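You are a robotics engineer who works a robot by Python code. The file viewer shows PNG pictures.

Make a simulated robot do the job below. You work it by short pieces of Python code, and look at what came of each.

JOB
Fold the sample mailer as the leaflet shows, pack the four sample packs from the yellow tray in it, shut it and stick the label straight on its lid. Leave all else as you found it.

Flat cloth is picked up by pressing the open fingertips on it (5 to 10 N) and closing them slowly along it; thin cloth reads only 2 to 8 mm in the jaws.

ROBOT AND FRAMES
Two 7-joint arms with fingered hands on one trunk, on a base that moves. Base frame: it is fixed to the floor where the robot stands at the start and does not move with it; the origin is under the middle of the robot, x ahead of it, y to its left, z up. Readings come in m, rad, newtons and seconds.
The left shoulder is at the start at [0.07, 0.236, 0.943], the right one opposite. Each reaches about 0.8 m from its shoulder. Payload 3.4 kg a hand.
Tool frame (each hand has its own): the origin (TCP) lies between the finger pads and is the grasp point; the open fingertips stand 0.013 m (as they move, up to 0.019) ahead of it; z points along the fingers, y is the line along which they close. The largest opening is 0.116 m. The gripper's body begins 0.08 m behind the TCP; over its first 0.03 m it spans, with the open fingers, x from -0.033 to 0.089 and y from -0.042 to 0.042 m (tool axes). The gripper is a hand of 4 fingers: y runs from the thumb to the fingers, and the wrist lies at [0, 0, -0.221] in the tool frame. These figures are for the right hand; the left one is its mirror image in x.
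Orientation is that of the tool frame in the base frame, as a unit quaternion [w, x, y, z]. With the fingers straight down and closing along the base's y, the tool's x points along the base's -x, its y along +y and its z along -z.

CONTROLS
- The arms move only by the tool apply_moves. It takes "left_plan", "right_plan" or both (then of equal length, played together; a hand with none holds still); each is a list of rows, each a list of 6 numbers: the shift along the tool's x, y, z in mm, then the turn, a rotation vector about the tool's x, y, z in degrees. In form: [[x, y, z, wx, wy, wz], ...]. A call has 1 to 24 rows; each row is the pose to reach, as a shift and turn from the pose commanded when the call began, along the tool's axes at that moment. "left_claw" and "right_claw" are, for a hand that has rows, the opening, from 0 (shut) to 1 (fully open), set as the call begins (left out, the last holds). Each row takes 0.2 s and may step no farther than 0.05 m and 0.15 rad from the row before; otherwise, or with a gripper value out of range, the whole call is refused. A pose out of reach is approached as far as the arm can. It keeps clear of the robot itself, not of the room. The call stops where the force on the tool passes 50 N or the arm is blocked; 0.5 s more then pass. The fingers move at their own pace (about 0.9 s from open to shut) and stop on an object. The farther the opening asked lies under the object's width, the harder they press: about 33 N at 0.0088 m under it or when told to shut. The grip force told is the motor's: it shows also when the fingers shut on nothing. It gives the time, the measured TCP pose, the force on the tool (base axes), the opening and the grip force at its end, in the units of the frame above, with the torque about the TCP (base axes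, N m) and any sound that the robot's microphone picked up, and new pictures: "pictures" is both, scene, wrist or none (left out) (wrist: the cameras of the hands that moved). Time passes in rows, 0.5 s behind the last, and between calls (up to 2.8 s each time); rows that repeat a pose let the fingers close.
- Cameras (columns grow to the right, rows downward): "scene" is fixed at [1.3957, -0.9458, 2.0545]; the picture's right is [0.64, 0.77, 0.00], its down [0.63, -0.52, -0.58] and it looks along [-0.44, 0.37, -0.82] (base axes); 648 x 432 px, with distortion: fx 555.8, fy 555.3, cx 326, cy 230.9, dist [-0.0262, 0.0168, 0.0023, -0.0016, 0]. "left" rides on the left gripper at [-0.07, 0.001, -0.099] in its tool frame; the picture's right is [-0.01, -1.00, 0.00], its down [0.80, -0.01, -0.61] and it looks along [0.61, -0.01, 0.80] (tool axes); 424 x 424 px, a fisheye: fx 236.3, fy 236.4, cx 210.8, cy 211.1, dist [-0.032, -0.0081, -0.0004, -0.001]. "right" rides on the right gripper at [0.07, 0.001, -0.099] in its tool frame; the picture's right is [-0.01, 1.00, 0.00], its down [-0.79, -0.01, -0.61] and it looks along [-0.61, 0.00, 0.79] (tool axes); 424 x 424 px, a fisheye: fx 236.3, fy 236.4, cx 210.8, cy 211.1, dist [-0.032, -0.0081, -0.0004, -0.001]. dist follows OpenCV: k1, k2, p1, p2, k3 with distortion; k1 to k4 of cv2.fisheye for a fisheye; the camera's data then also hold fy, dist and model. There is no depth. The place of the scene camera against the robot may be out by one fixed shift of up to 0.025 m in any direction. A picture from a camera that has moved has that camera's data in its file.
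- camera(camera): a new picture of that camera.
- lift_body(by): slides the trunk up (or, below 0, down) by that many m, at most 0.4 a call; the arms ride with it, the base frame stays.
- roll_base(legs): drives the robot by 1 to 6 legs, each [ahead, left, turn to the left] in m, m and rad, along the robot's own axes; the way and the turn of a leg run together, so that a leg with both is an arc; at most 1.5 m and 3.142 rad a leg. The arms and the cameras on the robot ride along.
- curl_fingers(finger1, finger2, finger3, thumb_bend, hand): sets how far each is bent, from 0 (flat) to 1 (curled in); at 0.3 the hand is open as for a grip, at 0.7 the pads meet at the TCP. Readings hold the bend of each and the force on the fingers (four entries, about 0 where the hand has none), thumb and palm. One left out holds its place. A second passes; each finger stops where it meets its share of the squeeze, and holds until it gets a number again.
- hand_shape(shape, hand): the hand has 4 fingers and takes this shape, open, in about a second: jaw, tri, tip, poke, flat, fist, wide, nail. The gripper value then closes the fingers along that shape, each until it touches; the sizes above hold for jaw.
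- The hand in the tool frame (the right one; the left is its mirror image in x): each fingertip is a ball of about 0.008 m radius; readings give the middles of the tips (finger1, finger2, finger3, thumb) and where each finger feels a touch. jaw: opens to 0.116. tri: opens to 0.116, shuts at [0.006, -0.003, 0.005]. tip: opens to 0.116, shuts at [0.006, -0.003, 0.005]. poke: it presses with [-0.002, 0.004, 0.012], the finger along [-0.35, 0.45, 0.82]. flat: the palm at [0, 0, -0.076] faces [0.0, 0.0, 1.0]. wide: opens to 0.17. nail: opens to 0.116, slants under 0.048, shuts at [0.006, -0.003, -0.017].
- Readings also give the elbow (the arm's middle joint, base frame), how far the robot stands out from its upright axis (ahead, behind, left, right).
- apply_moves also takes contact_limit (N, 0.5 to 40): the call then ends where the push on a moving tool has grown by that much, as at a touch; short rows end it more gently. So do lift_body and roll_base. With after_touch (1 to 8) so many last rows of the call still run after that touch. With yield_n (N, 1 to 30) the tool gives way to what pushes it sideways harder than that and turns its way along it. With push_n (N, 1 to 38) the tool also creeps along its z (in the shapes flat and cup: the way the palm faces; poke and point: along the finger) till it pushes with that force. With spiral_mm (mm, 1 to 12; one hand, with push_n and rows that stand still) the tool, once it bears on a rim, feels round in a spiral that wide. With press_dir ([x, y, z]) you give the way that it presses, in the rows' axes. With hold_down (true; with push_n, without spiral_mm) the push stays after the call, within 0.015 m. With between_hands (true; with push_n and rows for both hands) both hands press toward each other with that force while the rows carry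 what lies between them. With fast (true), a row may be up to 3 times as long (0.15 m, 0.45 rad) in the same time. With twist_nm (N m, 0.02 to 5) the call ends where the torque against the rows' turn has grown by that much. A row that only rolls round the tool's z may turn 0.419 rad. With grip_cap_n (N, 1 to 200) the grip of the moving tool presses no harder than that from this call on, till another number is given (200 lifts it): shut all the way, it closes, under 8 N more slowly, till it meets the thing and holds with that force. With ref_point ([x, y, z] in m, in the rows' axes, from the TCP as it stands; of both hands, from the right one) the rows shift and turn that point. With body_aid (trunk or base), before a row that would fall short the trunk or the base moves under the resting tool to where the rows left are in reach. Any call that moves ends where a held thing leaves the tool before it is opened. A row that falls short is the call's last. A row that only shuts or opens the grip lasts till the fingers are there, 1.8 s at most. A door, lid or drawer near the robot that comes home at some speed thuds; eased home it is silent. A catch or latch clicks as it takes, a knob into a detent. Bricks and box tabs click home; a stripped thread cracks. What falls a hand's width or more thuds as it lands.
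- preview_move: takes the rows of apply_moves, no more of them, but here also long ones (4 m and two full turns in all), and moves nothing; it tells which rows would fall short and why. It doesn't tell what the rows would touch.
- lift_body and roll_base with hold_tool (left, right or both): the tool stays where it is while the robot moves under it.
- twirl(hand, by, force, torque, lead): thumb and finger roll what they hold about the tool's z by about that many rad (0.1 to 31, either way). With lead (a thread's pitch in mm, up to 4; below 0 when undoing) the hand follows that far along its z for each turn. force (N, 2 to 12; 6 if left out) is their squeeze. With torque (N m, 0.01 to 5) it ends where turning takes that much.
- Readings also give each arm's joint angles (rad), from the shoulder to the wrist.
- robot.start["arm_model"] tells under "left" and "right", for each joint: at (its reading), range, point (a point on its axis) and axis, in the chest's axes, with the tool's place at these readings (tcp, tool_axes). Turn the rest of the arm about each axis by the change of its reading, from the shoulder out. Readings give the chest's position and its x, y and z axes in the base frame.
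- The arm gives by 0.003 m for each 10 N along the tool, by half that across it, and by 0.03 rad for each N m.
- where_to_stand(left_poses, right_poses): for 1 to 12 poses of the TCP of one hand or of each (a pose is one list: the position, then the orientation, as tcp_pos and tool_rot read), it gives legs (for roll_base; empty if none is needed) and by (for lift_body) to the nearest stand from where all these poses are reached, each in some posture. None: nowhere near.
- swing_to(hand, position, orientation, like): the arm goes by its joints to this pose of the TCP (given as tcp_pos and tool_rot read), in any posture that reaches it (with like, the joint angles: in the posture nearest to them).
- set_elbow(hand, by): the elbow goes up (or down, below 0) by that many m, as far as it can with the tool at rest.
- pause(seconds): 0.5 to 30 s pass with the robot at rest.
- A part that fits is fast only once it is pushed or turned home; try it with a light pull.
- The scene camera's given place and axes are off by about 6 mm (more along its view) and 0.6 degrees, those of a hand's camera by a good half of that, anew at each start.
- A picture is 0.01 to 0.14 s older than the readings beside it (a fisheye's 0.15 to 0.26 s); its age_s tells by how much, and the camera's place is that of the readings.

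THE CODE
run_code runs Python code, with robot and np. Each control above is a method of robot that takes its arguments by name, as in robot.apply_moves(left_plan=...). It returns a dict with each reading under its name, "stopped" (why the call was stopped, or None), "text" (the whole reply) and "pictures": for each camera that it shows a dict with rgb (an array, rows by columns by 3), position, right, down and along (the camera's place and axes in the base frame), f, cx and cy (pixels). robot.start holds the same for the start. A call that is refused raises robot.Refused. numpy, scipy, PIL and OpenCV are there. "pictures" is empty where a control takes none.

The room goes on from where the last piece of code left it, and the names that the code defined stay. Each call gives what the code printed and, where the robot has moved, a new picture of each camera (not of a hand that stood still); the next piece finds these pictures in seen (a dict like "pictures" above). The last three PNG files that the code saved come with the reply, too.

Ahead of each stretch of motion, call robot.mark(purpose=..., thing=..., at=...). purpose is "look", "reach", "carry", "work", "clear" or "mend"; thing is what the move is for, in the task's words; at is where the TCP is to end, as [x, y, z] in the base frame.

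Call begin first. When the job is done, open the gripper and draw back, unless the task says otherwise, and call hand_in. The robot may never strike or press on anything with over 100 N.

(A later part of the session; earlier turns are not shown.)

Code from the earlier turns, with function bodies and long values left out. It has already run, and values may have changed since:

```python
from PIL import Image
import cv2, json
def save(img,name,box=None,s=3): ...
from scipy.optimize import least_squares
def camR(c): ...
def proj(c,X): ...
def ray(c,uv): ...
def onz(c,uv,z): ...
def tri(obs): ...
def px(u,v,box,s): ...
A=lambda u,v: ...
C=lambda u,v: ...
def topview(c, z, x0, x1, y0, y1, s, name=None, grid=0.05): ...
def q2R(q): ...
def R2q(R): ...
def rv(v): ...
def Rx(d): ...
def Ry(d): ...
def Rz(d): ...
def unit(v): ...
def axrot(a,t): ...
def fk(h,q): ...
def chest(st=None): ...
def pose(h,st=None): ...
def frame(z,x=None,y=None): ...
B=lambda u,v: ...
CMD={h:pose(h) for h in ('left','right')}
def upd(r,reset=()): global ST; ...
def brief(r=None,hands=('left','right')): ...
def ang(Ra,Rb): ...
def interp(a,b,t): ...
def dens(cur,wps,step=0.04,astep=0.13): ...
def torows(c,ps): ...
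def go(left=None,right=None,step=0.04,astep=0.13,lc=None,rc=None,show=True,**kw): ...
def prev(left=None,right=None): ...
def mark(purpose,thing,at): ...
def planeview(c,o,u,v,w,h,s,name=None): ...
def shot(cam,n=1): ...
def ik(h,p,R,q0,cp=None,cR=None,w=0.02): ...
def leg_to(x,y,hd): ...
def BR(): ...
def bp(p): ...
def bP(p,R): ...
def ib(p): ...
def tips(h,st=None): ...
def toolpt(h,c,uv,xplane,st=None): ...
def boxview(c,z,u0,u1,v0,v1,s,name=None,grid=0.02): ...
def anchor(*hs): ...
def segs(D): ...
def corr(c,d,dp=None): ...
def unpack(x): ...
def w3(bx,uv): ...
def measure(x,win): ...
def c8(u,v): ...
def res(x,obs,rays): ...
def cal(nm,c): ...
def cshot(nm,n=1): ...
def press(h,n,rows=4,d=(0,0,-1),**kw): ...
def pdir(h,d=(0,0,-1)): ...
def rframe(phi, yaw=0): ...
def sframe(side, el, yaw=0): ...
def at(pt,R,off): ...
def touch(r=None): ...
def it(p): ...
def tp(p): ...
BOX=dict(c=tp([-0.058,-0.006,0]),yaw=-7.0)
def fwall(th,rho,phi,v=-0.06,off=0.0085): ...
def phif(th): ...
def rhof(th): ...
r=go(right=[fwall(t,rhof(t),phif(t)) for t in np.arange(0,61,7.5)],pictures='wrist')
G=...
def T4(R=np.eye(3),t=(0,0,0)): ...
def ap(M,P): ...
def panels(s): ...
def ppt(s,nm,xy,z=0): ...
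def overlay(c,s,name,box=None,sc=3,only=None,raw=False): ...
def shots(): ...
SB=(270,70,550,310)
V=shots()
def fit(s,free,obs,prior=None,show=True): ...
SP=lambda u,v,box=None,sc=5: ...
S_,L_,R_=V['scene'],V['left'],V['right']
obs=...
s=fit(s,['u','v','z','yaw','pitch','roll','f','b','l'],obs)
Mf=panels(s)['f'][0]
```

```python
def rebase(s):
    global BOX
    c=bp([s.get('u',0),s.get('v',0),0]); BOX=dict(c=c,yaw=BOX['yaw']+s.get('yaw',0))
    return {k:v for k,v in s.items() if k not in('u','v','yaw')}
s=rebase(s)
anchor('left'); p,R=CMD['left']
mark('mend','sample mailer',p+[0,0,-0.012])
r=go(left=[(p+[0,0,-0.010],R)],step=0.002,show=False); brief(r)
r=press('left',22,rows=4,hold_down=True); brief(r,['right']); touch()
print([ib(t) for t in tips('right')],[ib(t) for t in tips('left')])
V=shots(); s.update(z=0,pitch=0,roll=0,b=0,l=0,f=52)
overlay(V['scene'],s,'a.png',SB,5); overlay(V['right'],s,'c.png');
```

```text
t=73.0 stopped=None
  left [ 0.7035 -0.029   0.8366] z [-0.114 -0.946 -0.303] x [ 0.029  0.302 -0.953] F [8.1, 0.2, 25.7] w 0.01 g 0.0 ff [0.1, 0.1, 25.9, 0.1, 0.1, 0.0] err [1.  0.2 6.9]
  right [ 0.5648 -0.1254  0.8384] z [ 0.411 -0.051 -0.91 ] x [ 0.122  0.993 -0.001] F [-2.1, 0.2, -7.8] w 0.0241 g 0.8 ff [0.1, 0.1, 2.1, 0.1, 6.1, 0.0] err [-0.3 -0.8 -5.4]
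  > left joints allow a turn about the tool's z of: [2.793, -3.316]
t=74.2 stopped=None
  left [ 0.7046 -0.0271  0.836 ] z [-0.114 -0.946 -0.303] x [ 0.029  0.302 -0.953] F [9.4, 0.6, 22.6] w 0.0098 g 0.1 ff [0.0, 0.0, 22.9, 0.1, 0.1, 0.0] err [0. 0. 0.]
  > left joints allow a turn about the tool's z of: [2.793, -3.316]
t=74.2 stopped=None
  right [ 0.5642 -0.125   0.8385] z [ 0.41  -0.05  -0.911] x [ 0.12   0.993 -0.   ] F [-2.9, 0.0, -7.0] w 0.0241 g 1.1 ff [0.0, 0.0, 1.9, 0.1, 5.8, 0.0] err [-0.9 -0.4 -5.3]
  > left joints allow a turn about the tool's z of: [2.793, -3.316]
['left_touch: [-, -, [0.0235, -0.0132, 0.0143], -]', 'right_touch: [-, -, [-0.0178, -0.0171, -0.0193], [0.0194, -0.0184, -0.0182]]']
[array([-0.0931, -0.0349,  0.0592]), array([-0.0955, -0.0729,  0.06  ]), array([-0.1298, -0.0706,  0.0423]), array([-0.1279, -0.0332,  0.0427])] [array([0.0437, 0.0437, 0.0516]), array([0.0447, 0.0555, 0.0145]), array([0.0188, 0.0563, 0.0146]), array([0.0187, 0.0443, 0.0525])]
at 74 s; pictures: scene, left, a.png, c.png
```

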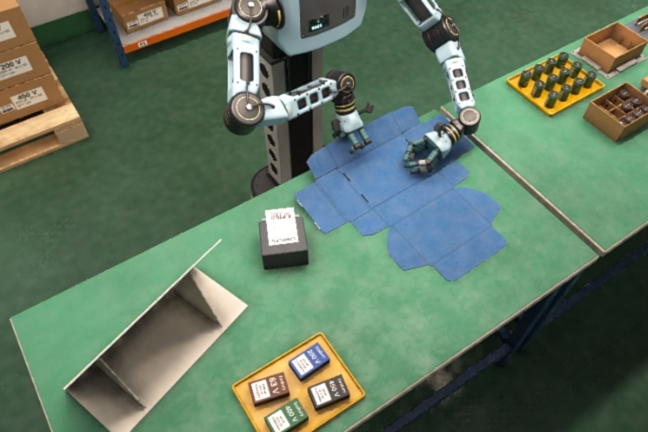

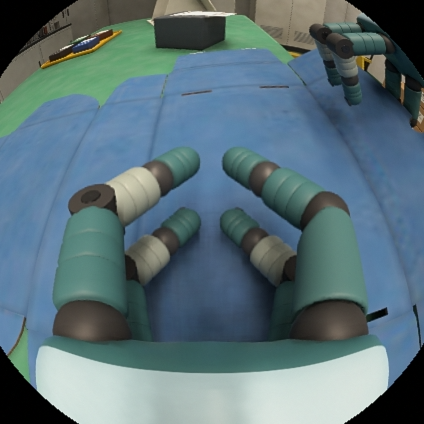

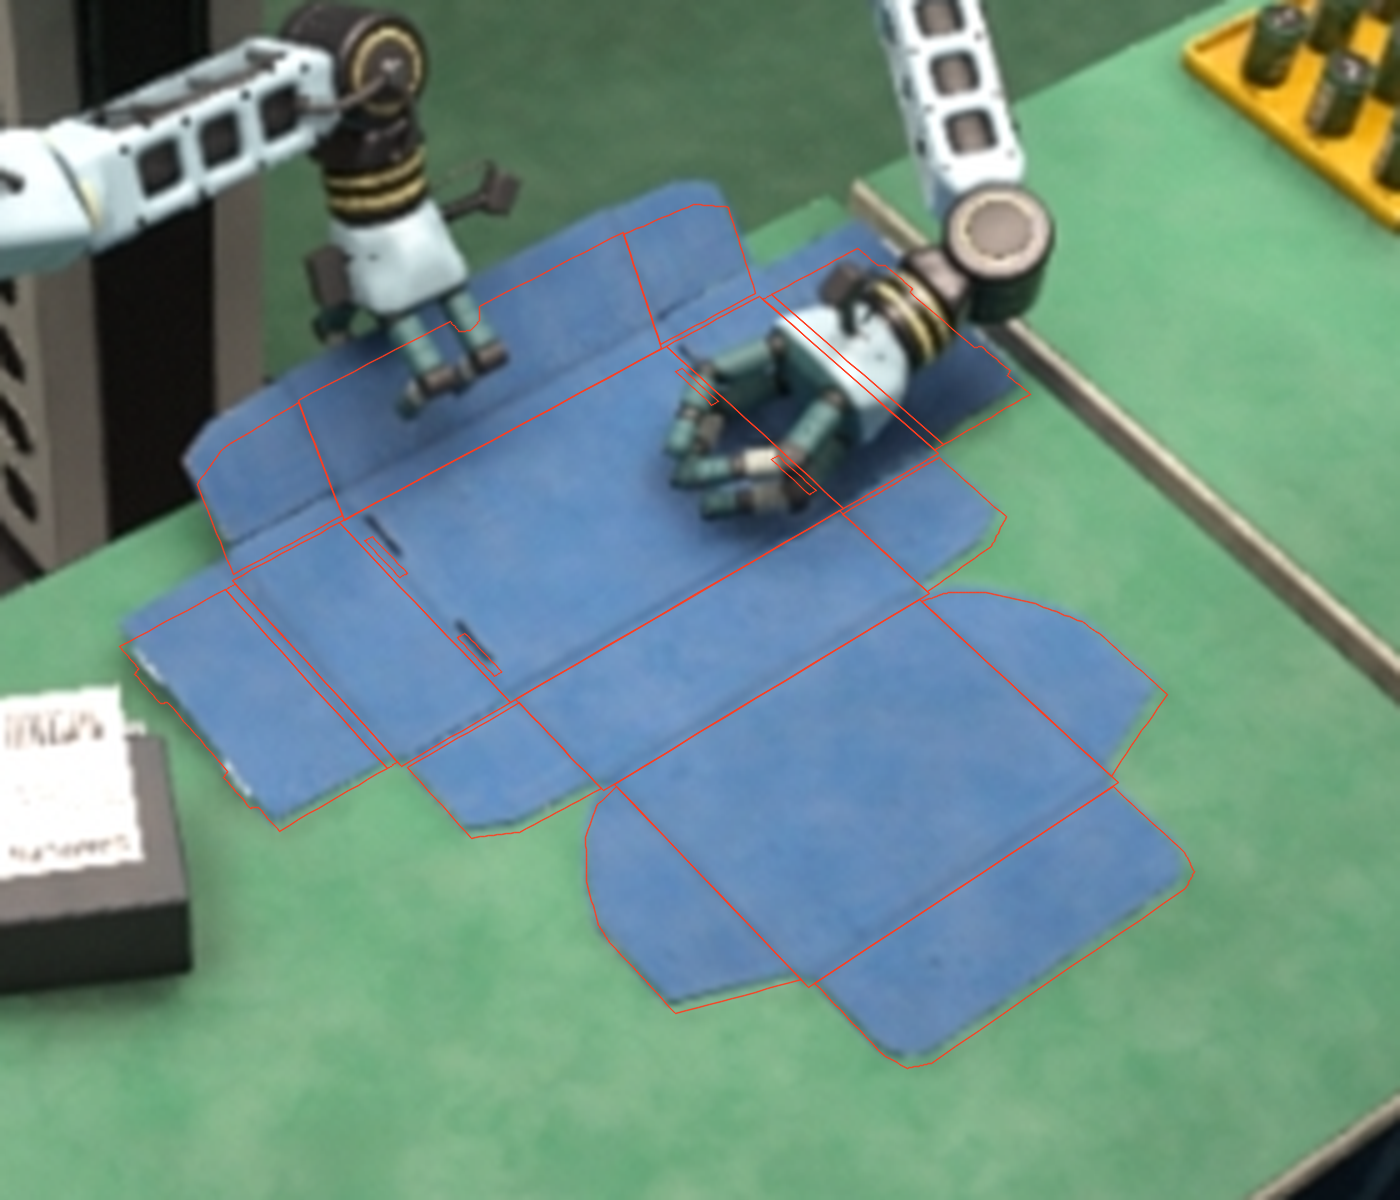

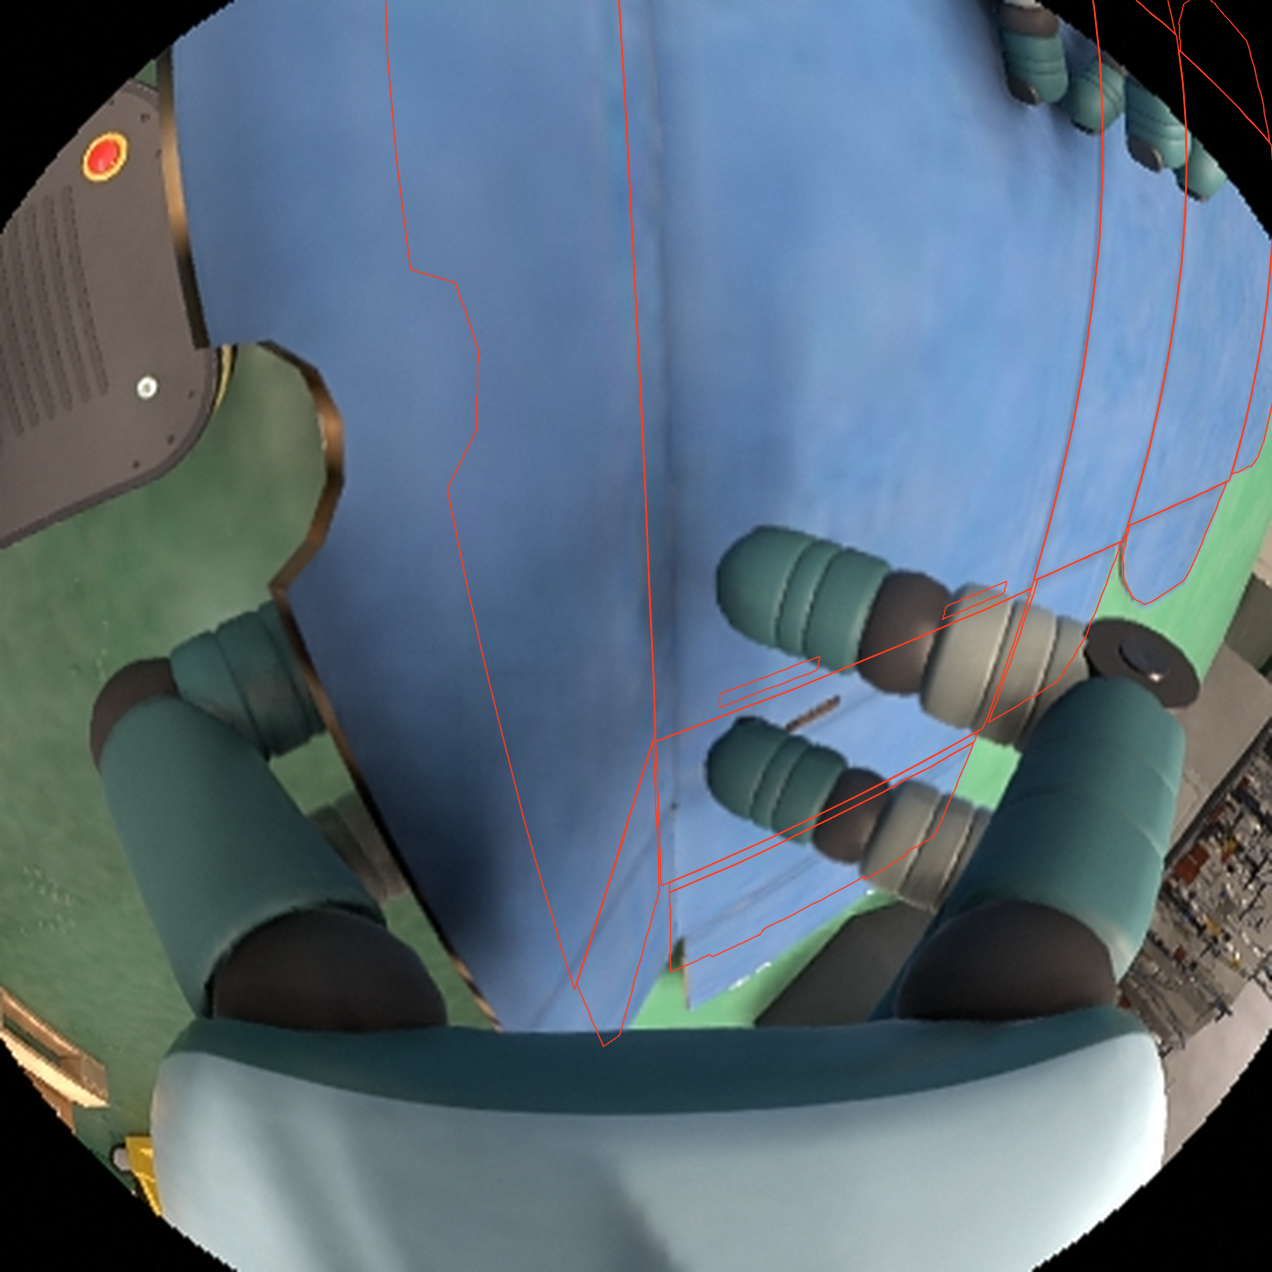

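```python
mark('work','sample mailer',fwall(85,0.048,78,-0.053)[0])
r=go(right=[fwall(t,0.048,ph,-0.053,0.0075) for t,ph in[(50,66),(56,66),(62,67),(68,69),(74,72),(80,75),(85,78)]],step=0.006); brief(r,['left']); touch()
print([ib(t) for t in tips('right')],[ib(t) for t in tips('left')])
V=shots(); s.update(f=82)
overlay(V['scene'],s,'a.png',SB,5); overlay(V['right'],s,'c.png');
```

```text
t=76.8 stopped=None
  right [ 0.5932 -0.1282  0.8306] z [ 0.19  -0.013 -0.982] x [ 0.064  0.998 -0.001] F [-5.9, -1.1, -4.1] w 0.0245 g 0.7 ff [0.1, 0.1, 1.5, 0.0, 4.4, 0.0] err [-2.5 -1.1 -6.6]
  > right joints allow a turn about the tool's z of: [2.618, -4.712]
t=76.8 stopped=None
  left [ 0.7008 -0.0289  0.8303] z [-0.119 -0.946 -0.302] x [ 0.027  0.301 -0.953] F [0.8, -0.9, 21.9] w 0.0108 g 0.0 ff [0.0, 8.6, 12.9, 0.0, 0.1, 0.0] err [-3.8 -1.8 -5.7]
  > right joints allow a turn about the tool's z of: [2.618, -4.712]
['left_touch: [-, [0.0233, 0.0161, 0.013], [0.0233, -0.021, 0.0148], -]', 'right_touch: [-, -, [-0.0182, -0.0168, -0.0155], [0.0191, -0.0177, -0.0145]]']
[array([-0.0601, -0.0355,  0.049 ]), array([-0.0601, -0.0736,  0.05  ]), array([-0.0991, -0.0737,  0.0403]), array([-0.0986, -0.0351,  0.0396])] [array([0.0401, 0.0416, 0.0458]), array([0.0436, 0.0534, 0.0088]), array([0.0092, 0.0531, 0.0088]), array([0.0151, 0.0423, 0.0469])]
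at 77 s; pictures: scene, right, left, a.png, c.png
```

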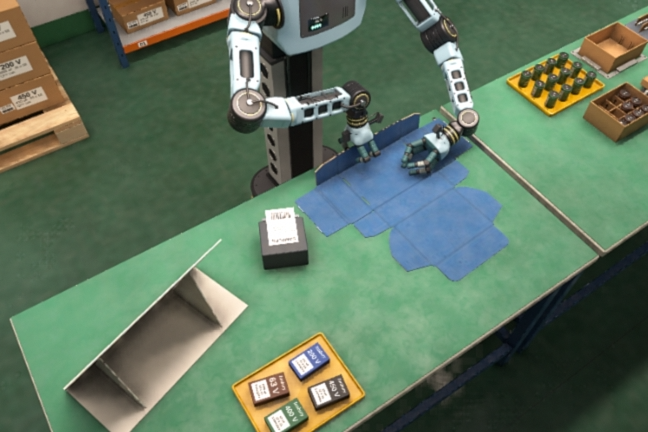

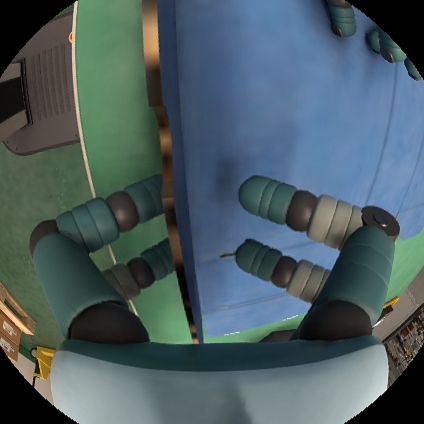

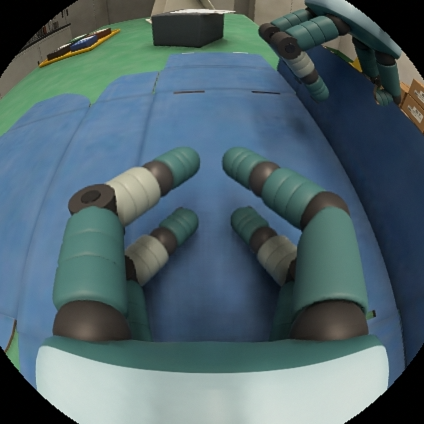

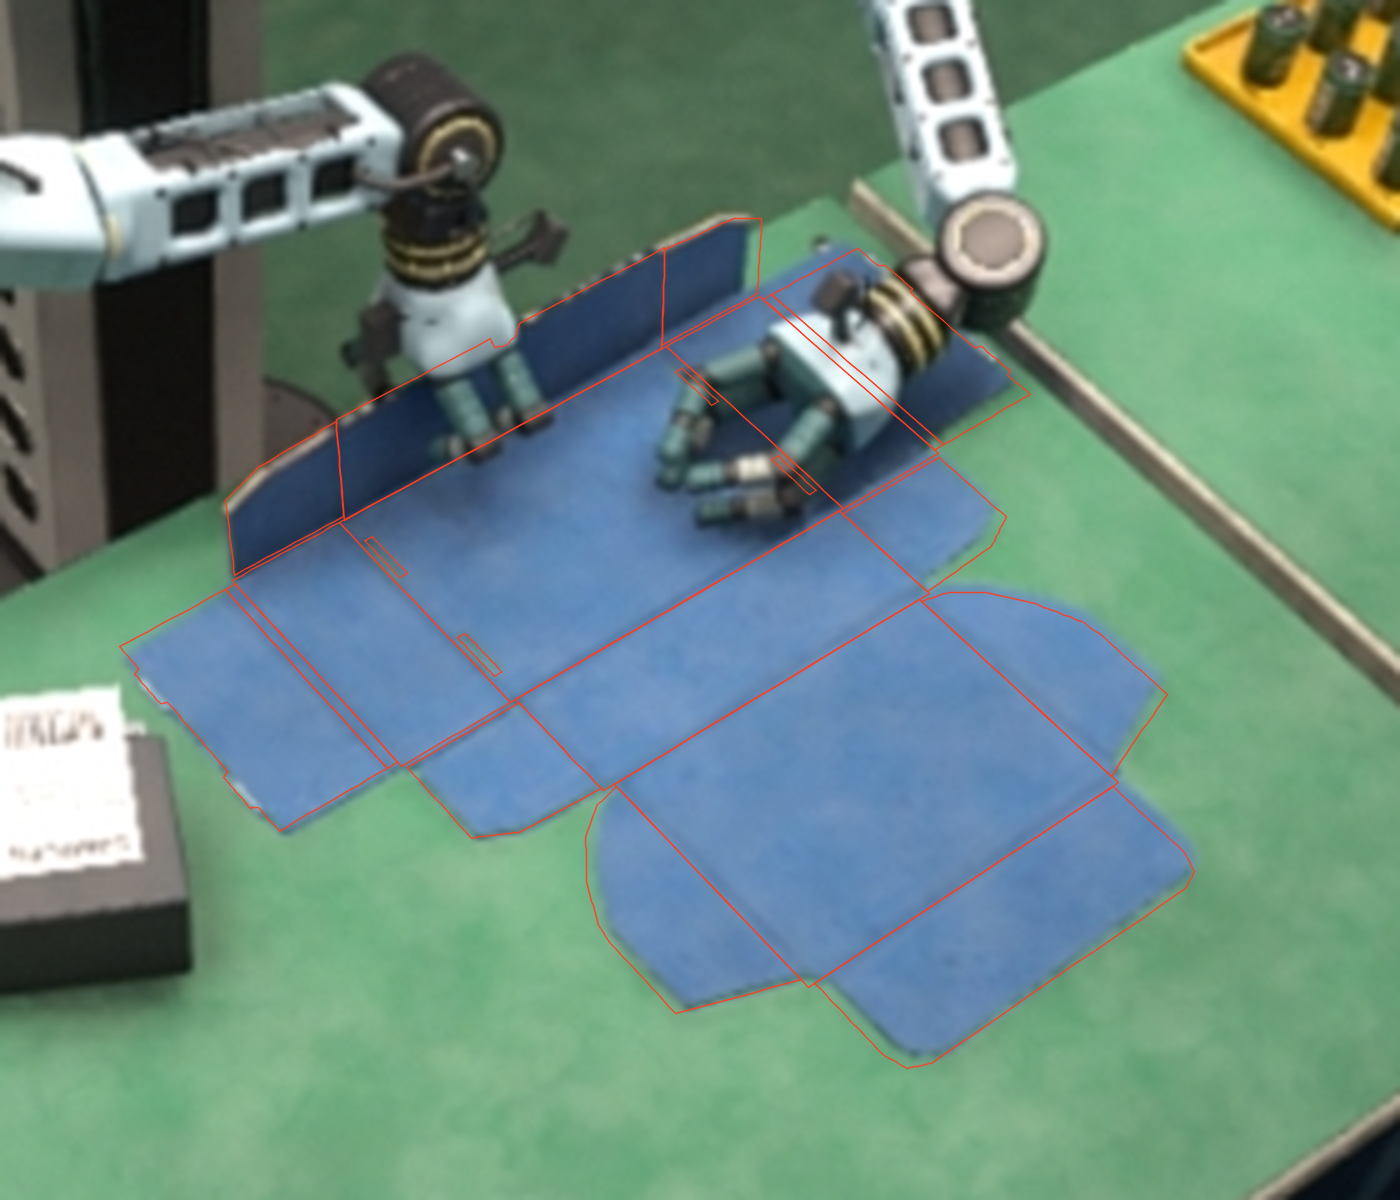

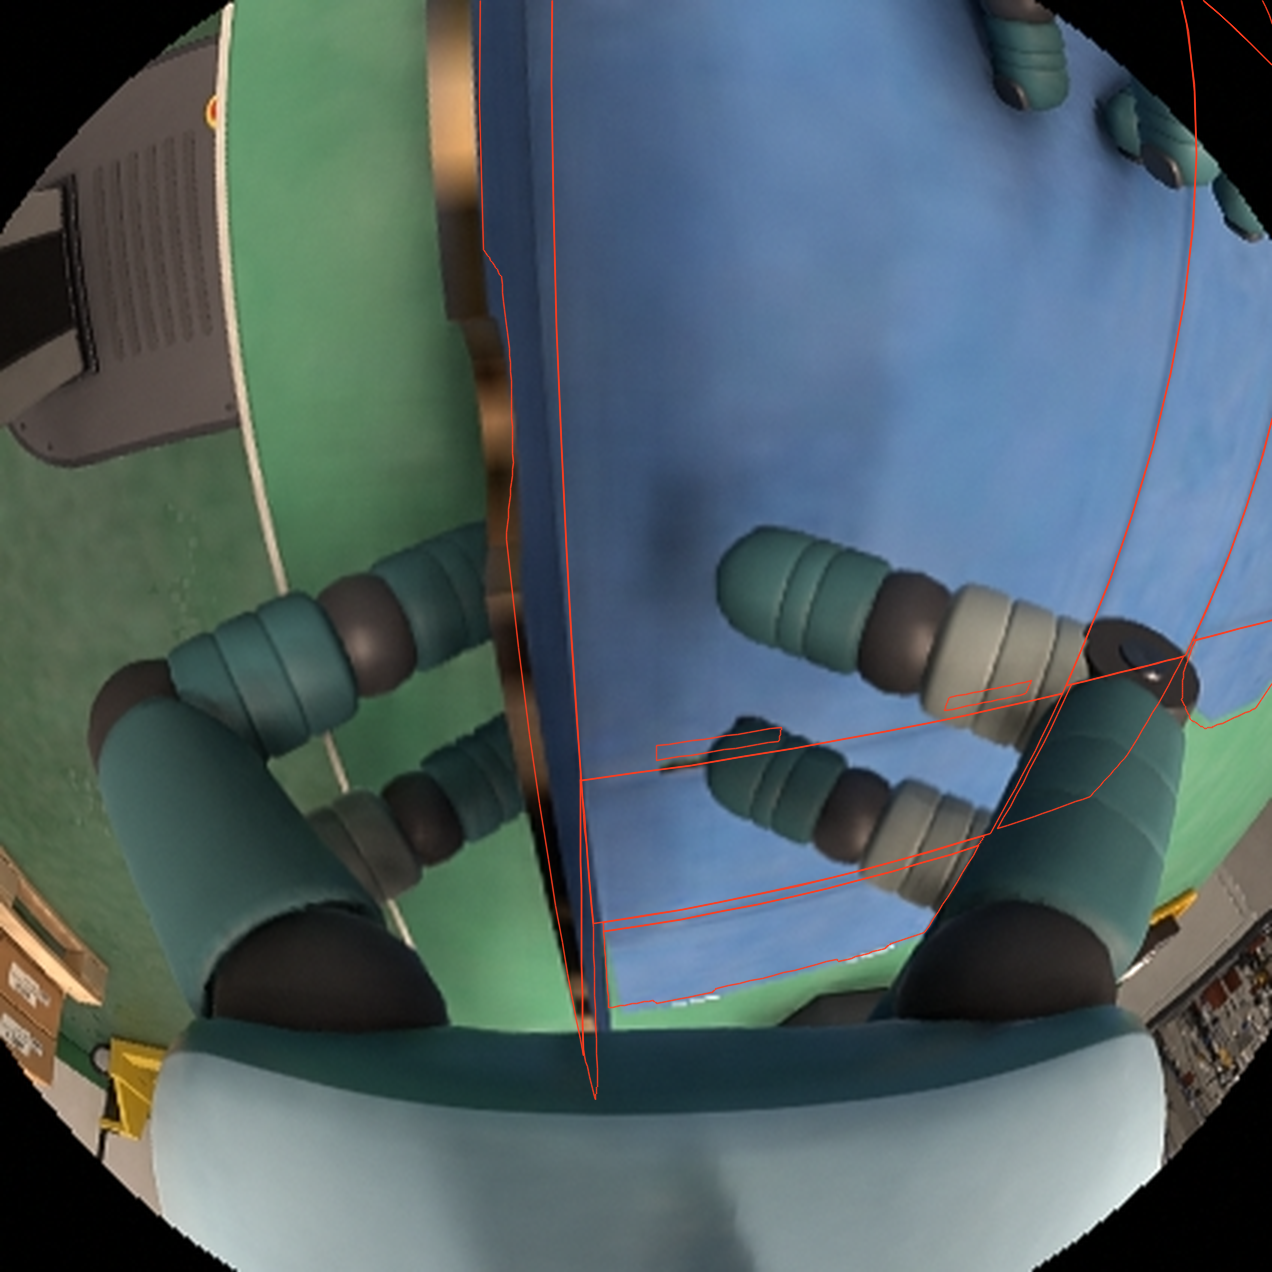

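```python
s.update(yaw=0.9,u=-0.001); s=rebase(s)
mark('work','sample mailer',fwall(116,0.054,95,-0.053)[0])
r=go(right=[fwall(t,ro,ph,-0.053,0.008) for t,ro,ph in[(90,.049,81),(96,.05,84),(102,.052,88),(108,.053,91),(114,.054,94),(116,.054,95)]],step=0.008); brief(r,['left']); touch()
print([ib(t) for t in tips('right')],[ib(t) for t in tips('left')])
V=shots(); s.update(f=110)
overlay(V['scene'],s,'a.png',SB,5); overlay(V['left'],s,'b.png'); overlay(V['right'],s,'c.png');
```

```text
t=78.6 stopped=None
  right [ 0.6164 -0.1301  0.8314] z [-0.104  0.005 -0.995] x [0.051 0.999 0.   ] F [-5.7, -0.5, -0.8] w 0.0249 g 1.0 ff [0.0, 0.0, 1.0, 0.0, 3.9, 0.0] err [-2.4 -0.6 -3.8]
  > right joints allow a turn about the tool's z of: [1.92, -4.014]
t=78.6 stopped=None
  left [ 0.7022 -0.029   0.8291] z [-0.11  -0.948 -0.3  ] x [ 0.045  0.296 -0.954] F [5.4, -1.4, 23.1] w 0.0096 g 0.1 ff [0.0, 20.5, 2.4, 0.0, 0.0, 0.0] err [-2.4 -1.9 -6.9]
  > right joints allow a turn about the tool's z of: [1.92, -4.014]
['left_touch: [-, [0.023, 0.0146, 0.0142], [0.0243, -0.0103, 0.0111], -]', 'right_touch: [-, -, [-0.018, -0.0153, -0.0151], [0.0192, -0.0179, -0.015]]']
[array([-0.0313, -0.035 ,  0.0454]), array([-0.0312, -0.0731,  0.0464]), array([-0.0697, -0.0727,  0.0499]), array([-0.0697, -0.0353,  0.0478])] [array([0.0428, 0.041 , 0.0449]), array([0.0449, 0.052 , 0.0081]), array([0.0204, 0.0554, 0.0081]), array([0.0178, 0.0421, 0.0455])]
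at 79 s; pictures: scene, right, left, a.png, b.png, c.png
```

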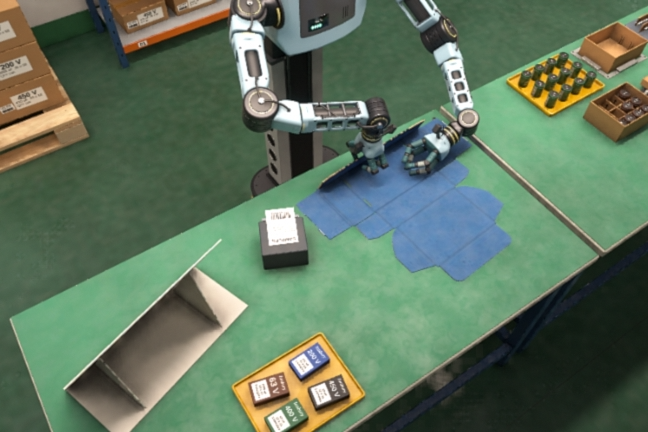

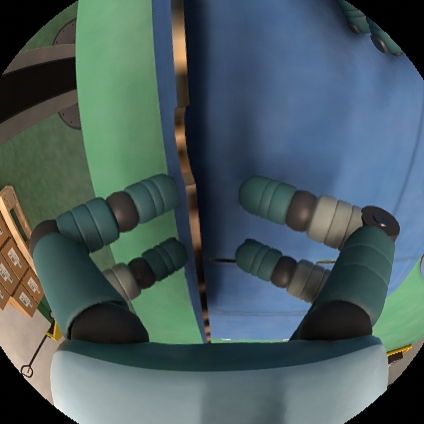

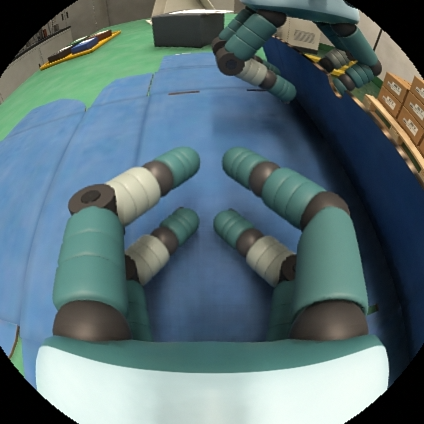

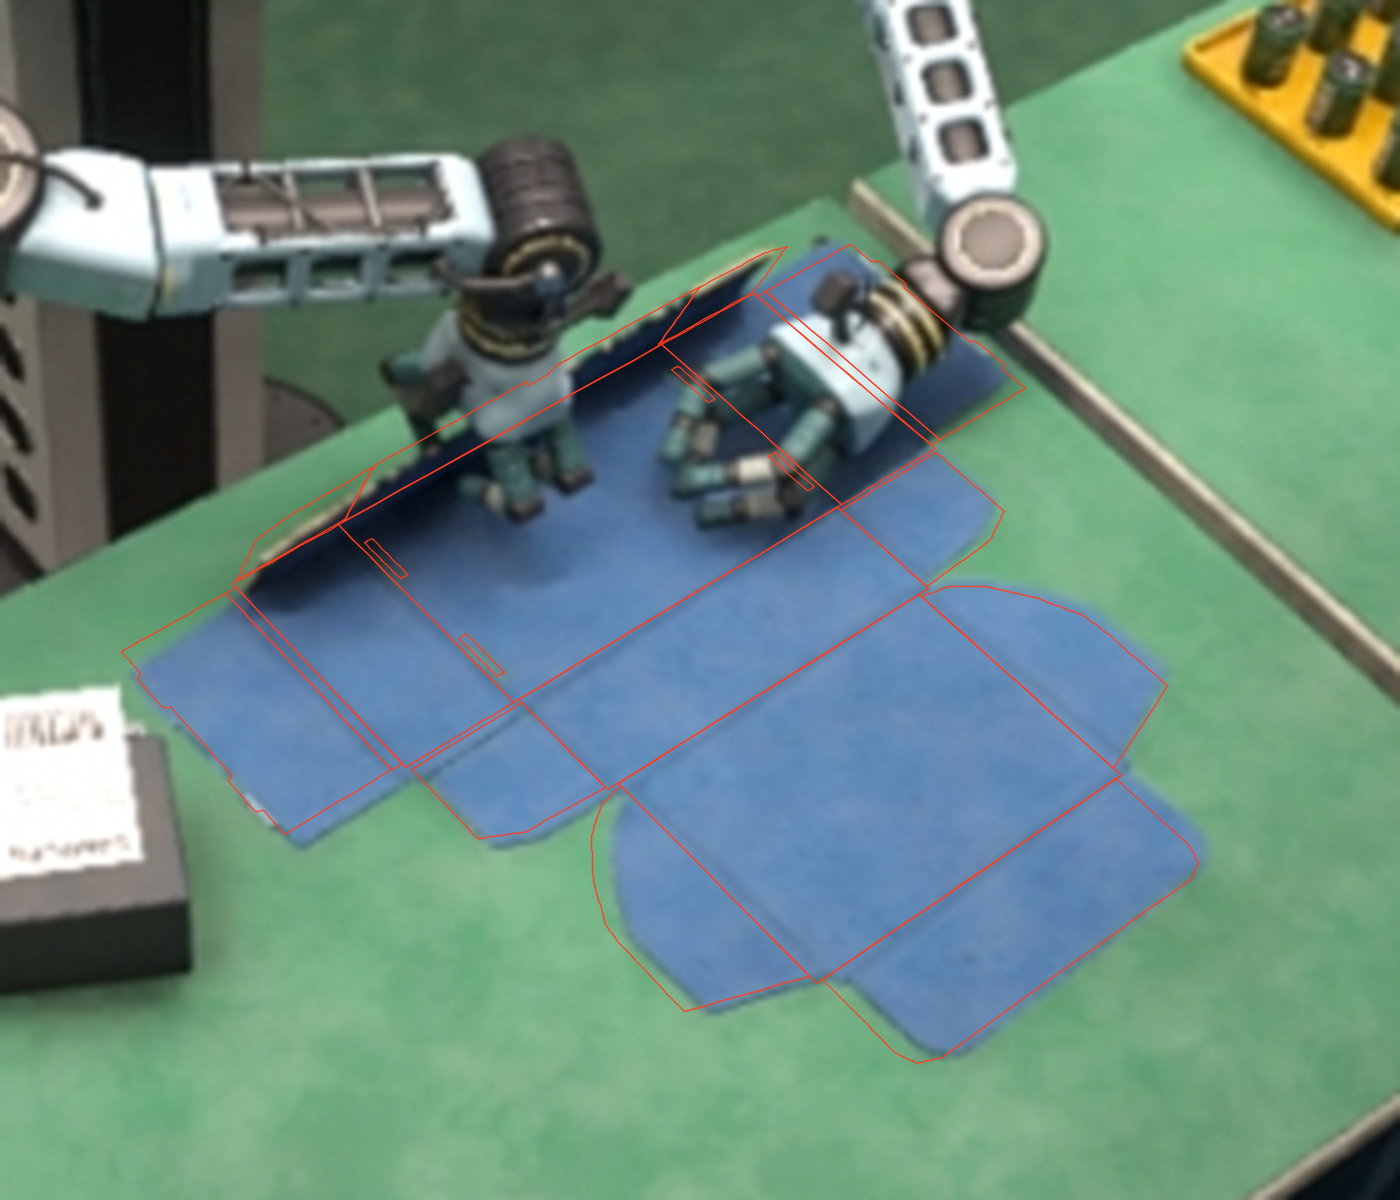

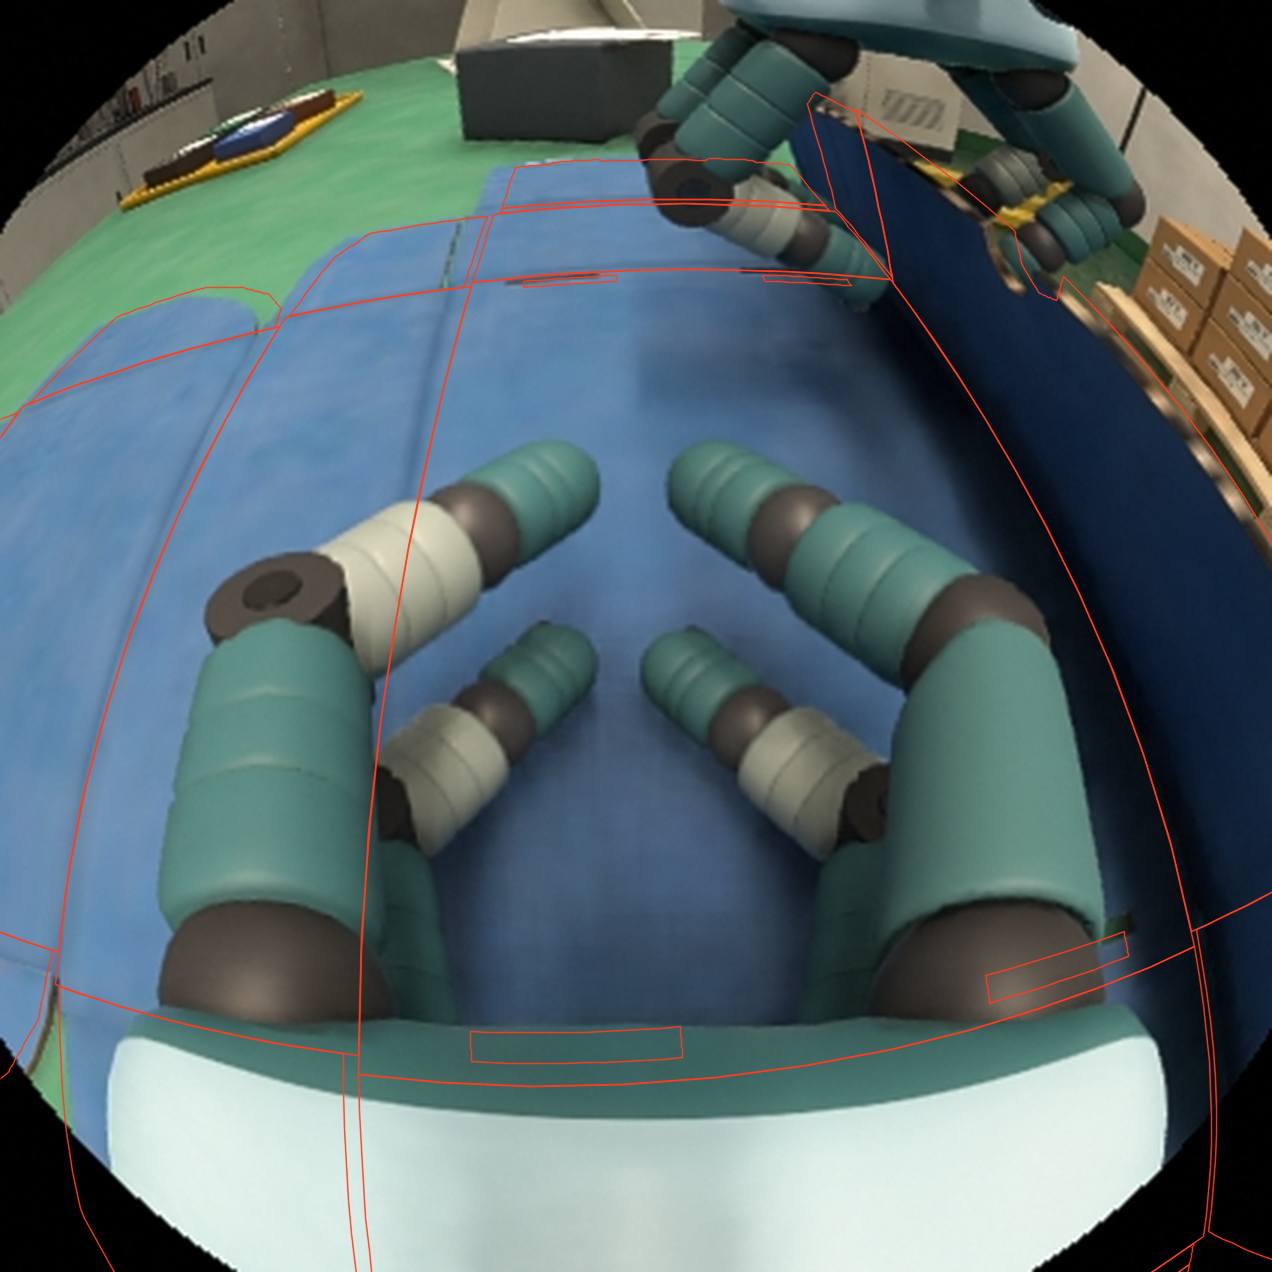

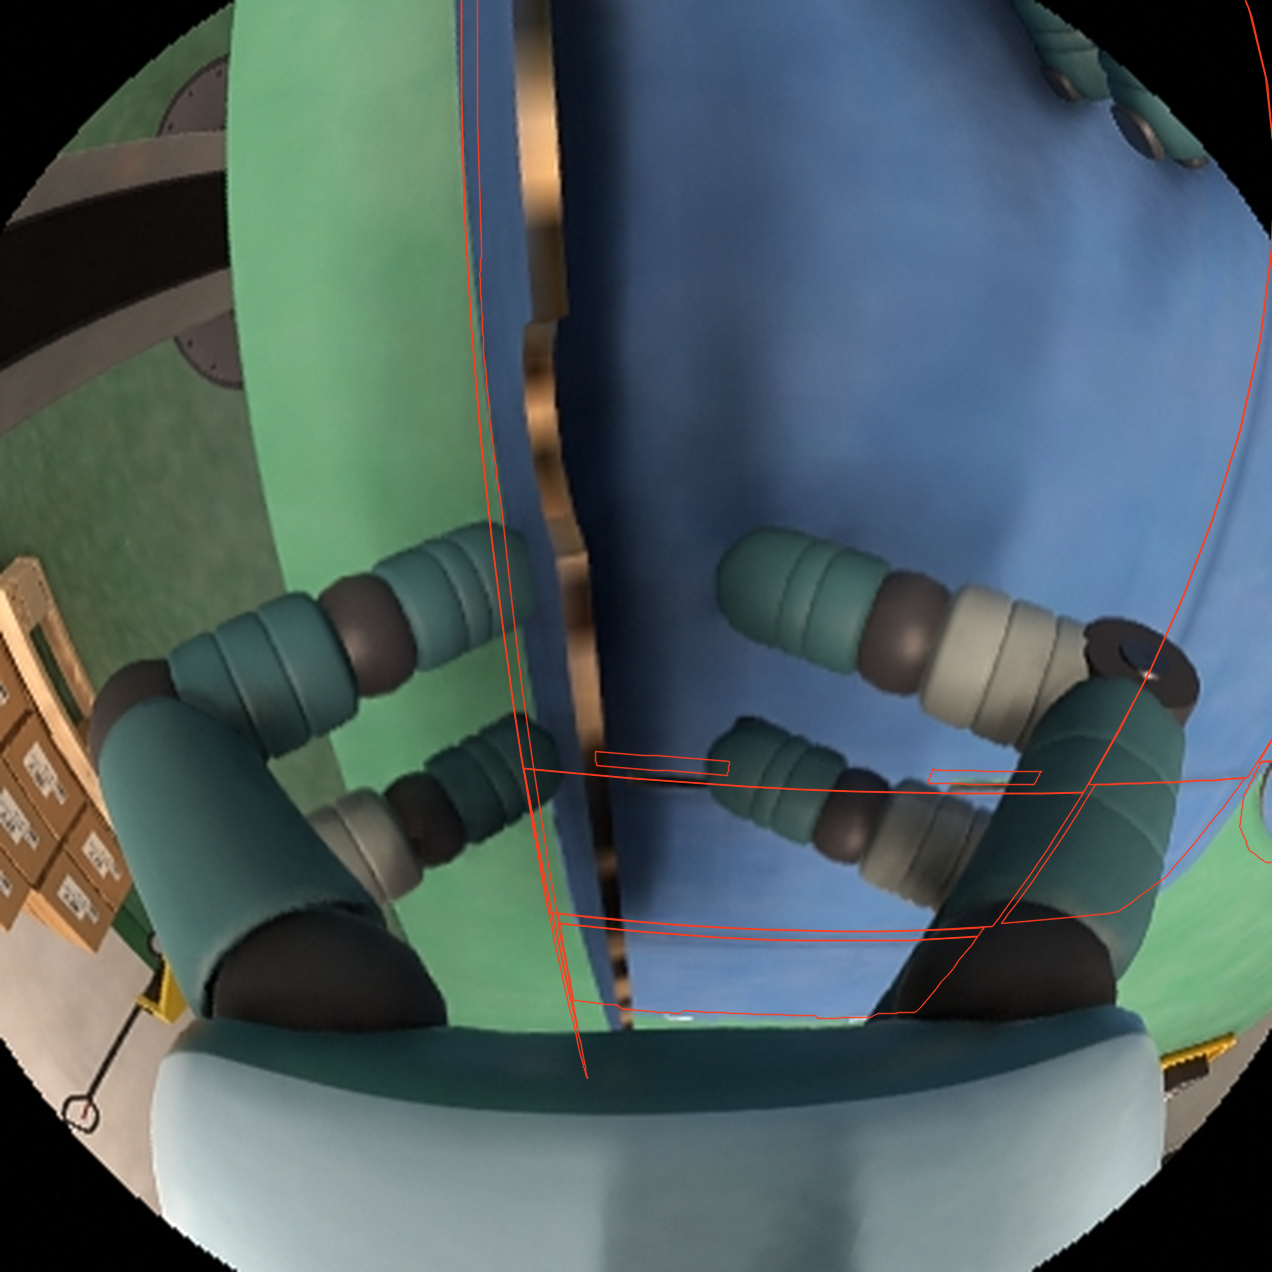

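```python
Vover=V
mark('work','sample mailer',fwall(78,0.056,90,-0.053)[0])
r=go(right=[fwall(t,0.056,ph,-0.053,0.008) for t,ph in[(103,93),(90,91),(78,90)]],step=0.015); brief(r,['left']); touch()
print([ib(t) for t in tips('right')])
V=shots(); s.update(f=90,u=0.004,yaw=2)
overlay(V['scene'],s,'a.png',SB,5); overlay(V['left'],s,'b.png'); overlay(V['right'],s,'c.png');
```

```text
t=80.6 stopped=None
  right [ 0.5834 -0.1283  0.8328] z [-0.02   0.006 -1.   ] x [0.054 0.999 0.005] F [-0.3, -0.1, -0.3] w 0.029 g 0.1 ff [0.0, 0.0, 0.0, 0.0, 0.3, 0.1] err [-1.1 -0.8 -5.3]
  > right joints allow a turn about the tool's z of: [2.094, -4.363]
t=80.6 stopped=None
  left [ 0.7017 -0.0293  0.8284] z [-0.119 -0.946 -0.301] x [ 0.028  0.299 -0.954] F [2.6, -1.6, 20.8] w 0.0093 g 0.0 ff [0.0, 4.1, 17.1, 0.0, 0.0, 0.1] err [-2.9 -2.2 -7.6]
  > right joints allow a turn about the tool's z of: [2.094, -4.363]
['left_touch: [-, [0.0236, 0.0082, 0.011], [0.0232, -0.0123, 0.0123], -]']
[array([-0.059 , -0.0348,  0.0482]), array([-0.0592, -0.0728,  0.0477]), array([-0.1044, -0.0728,  0.0494]), array([-0.1047, -0.0355,  0.0494])]
at 81 s; pictures: scene, right, left, a.png, b.png, c.png
```

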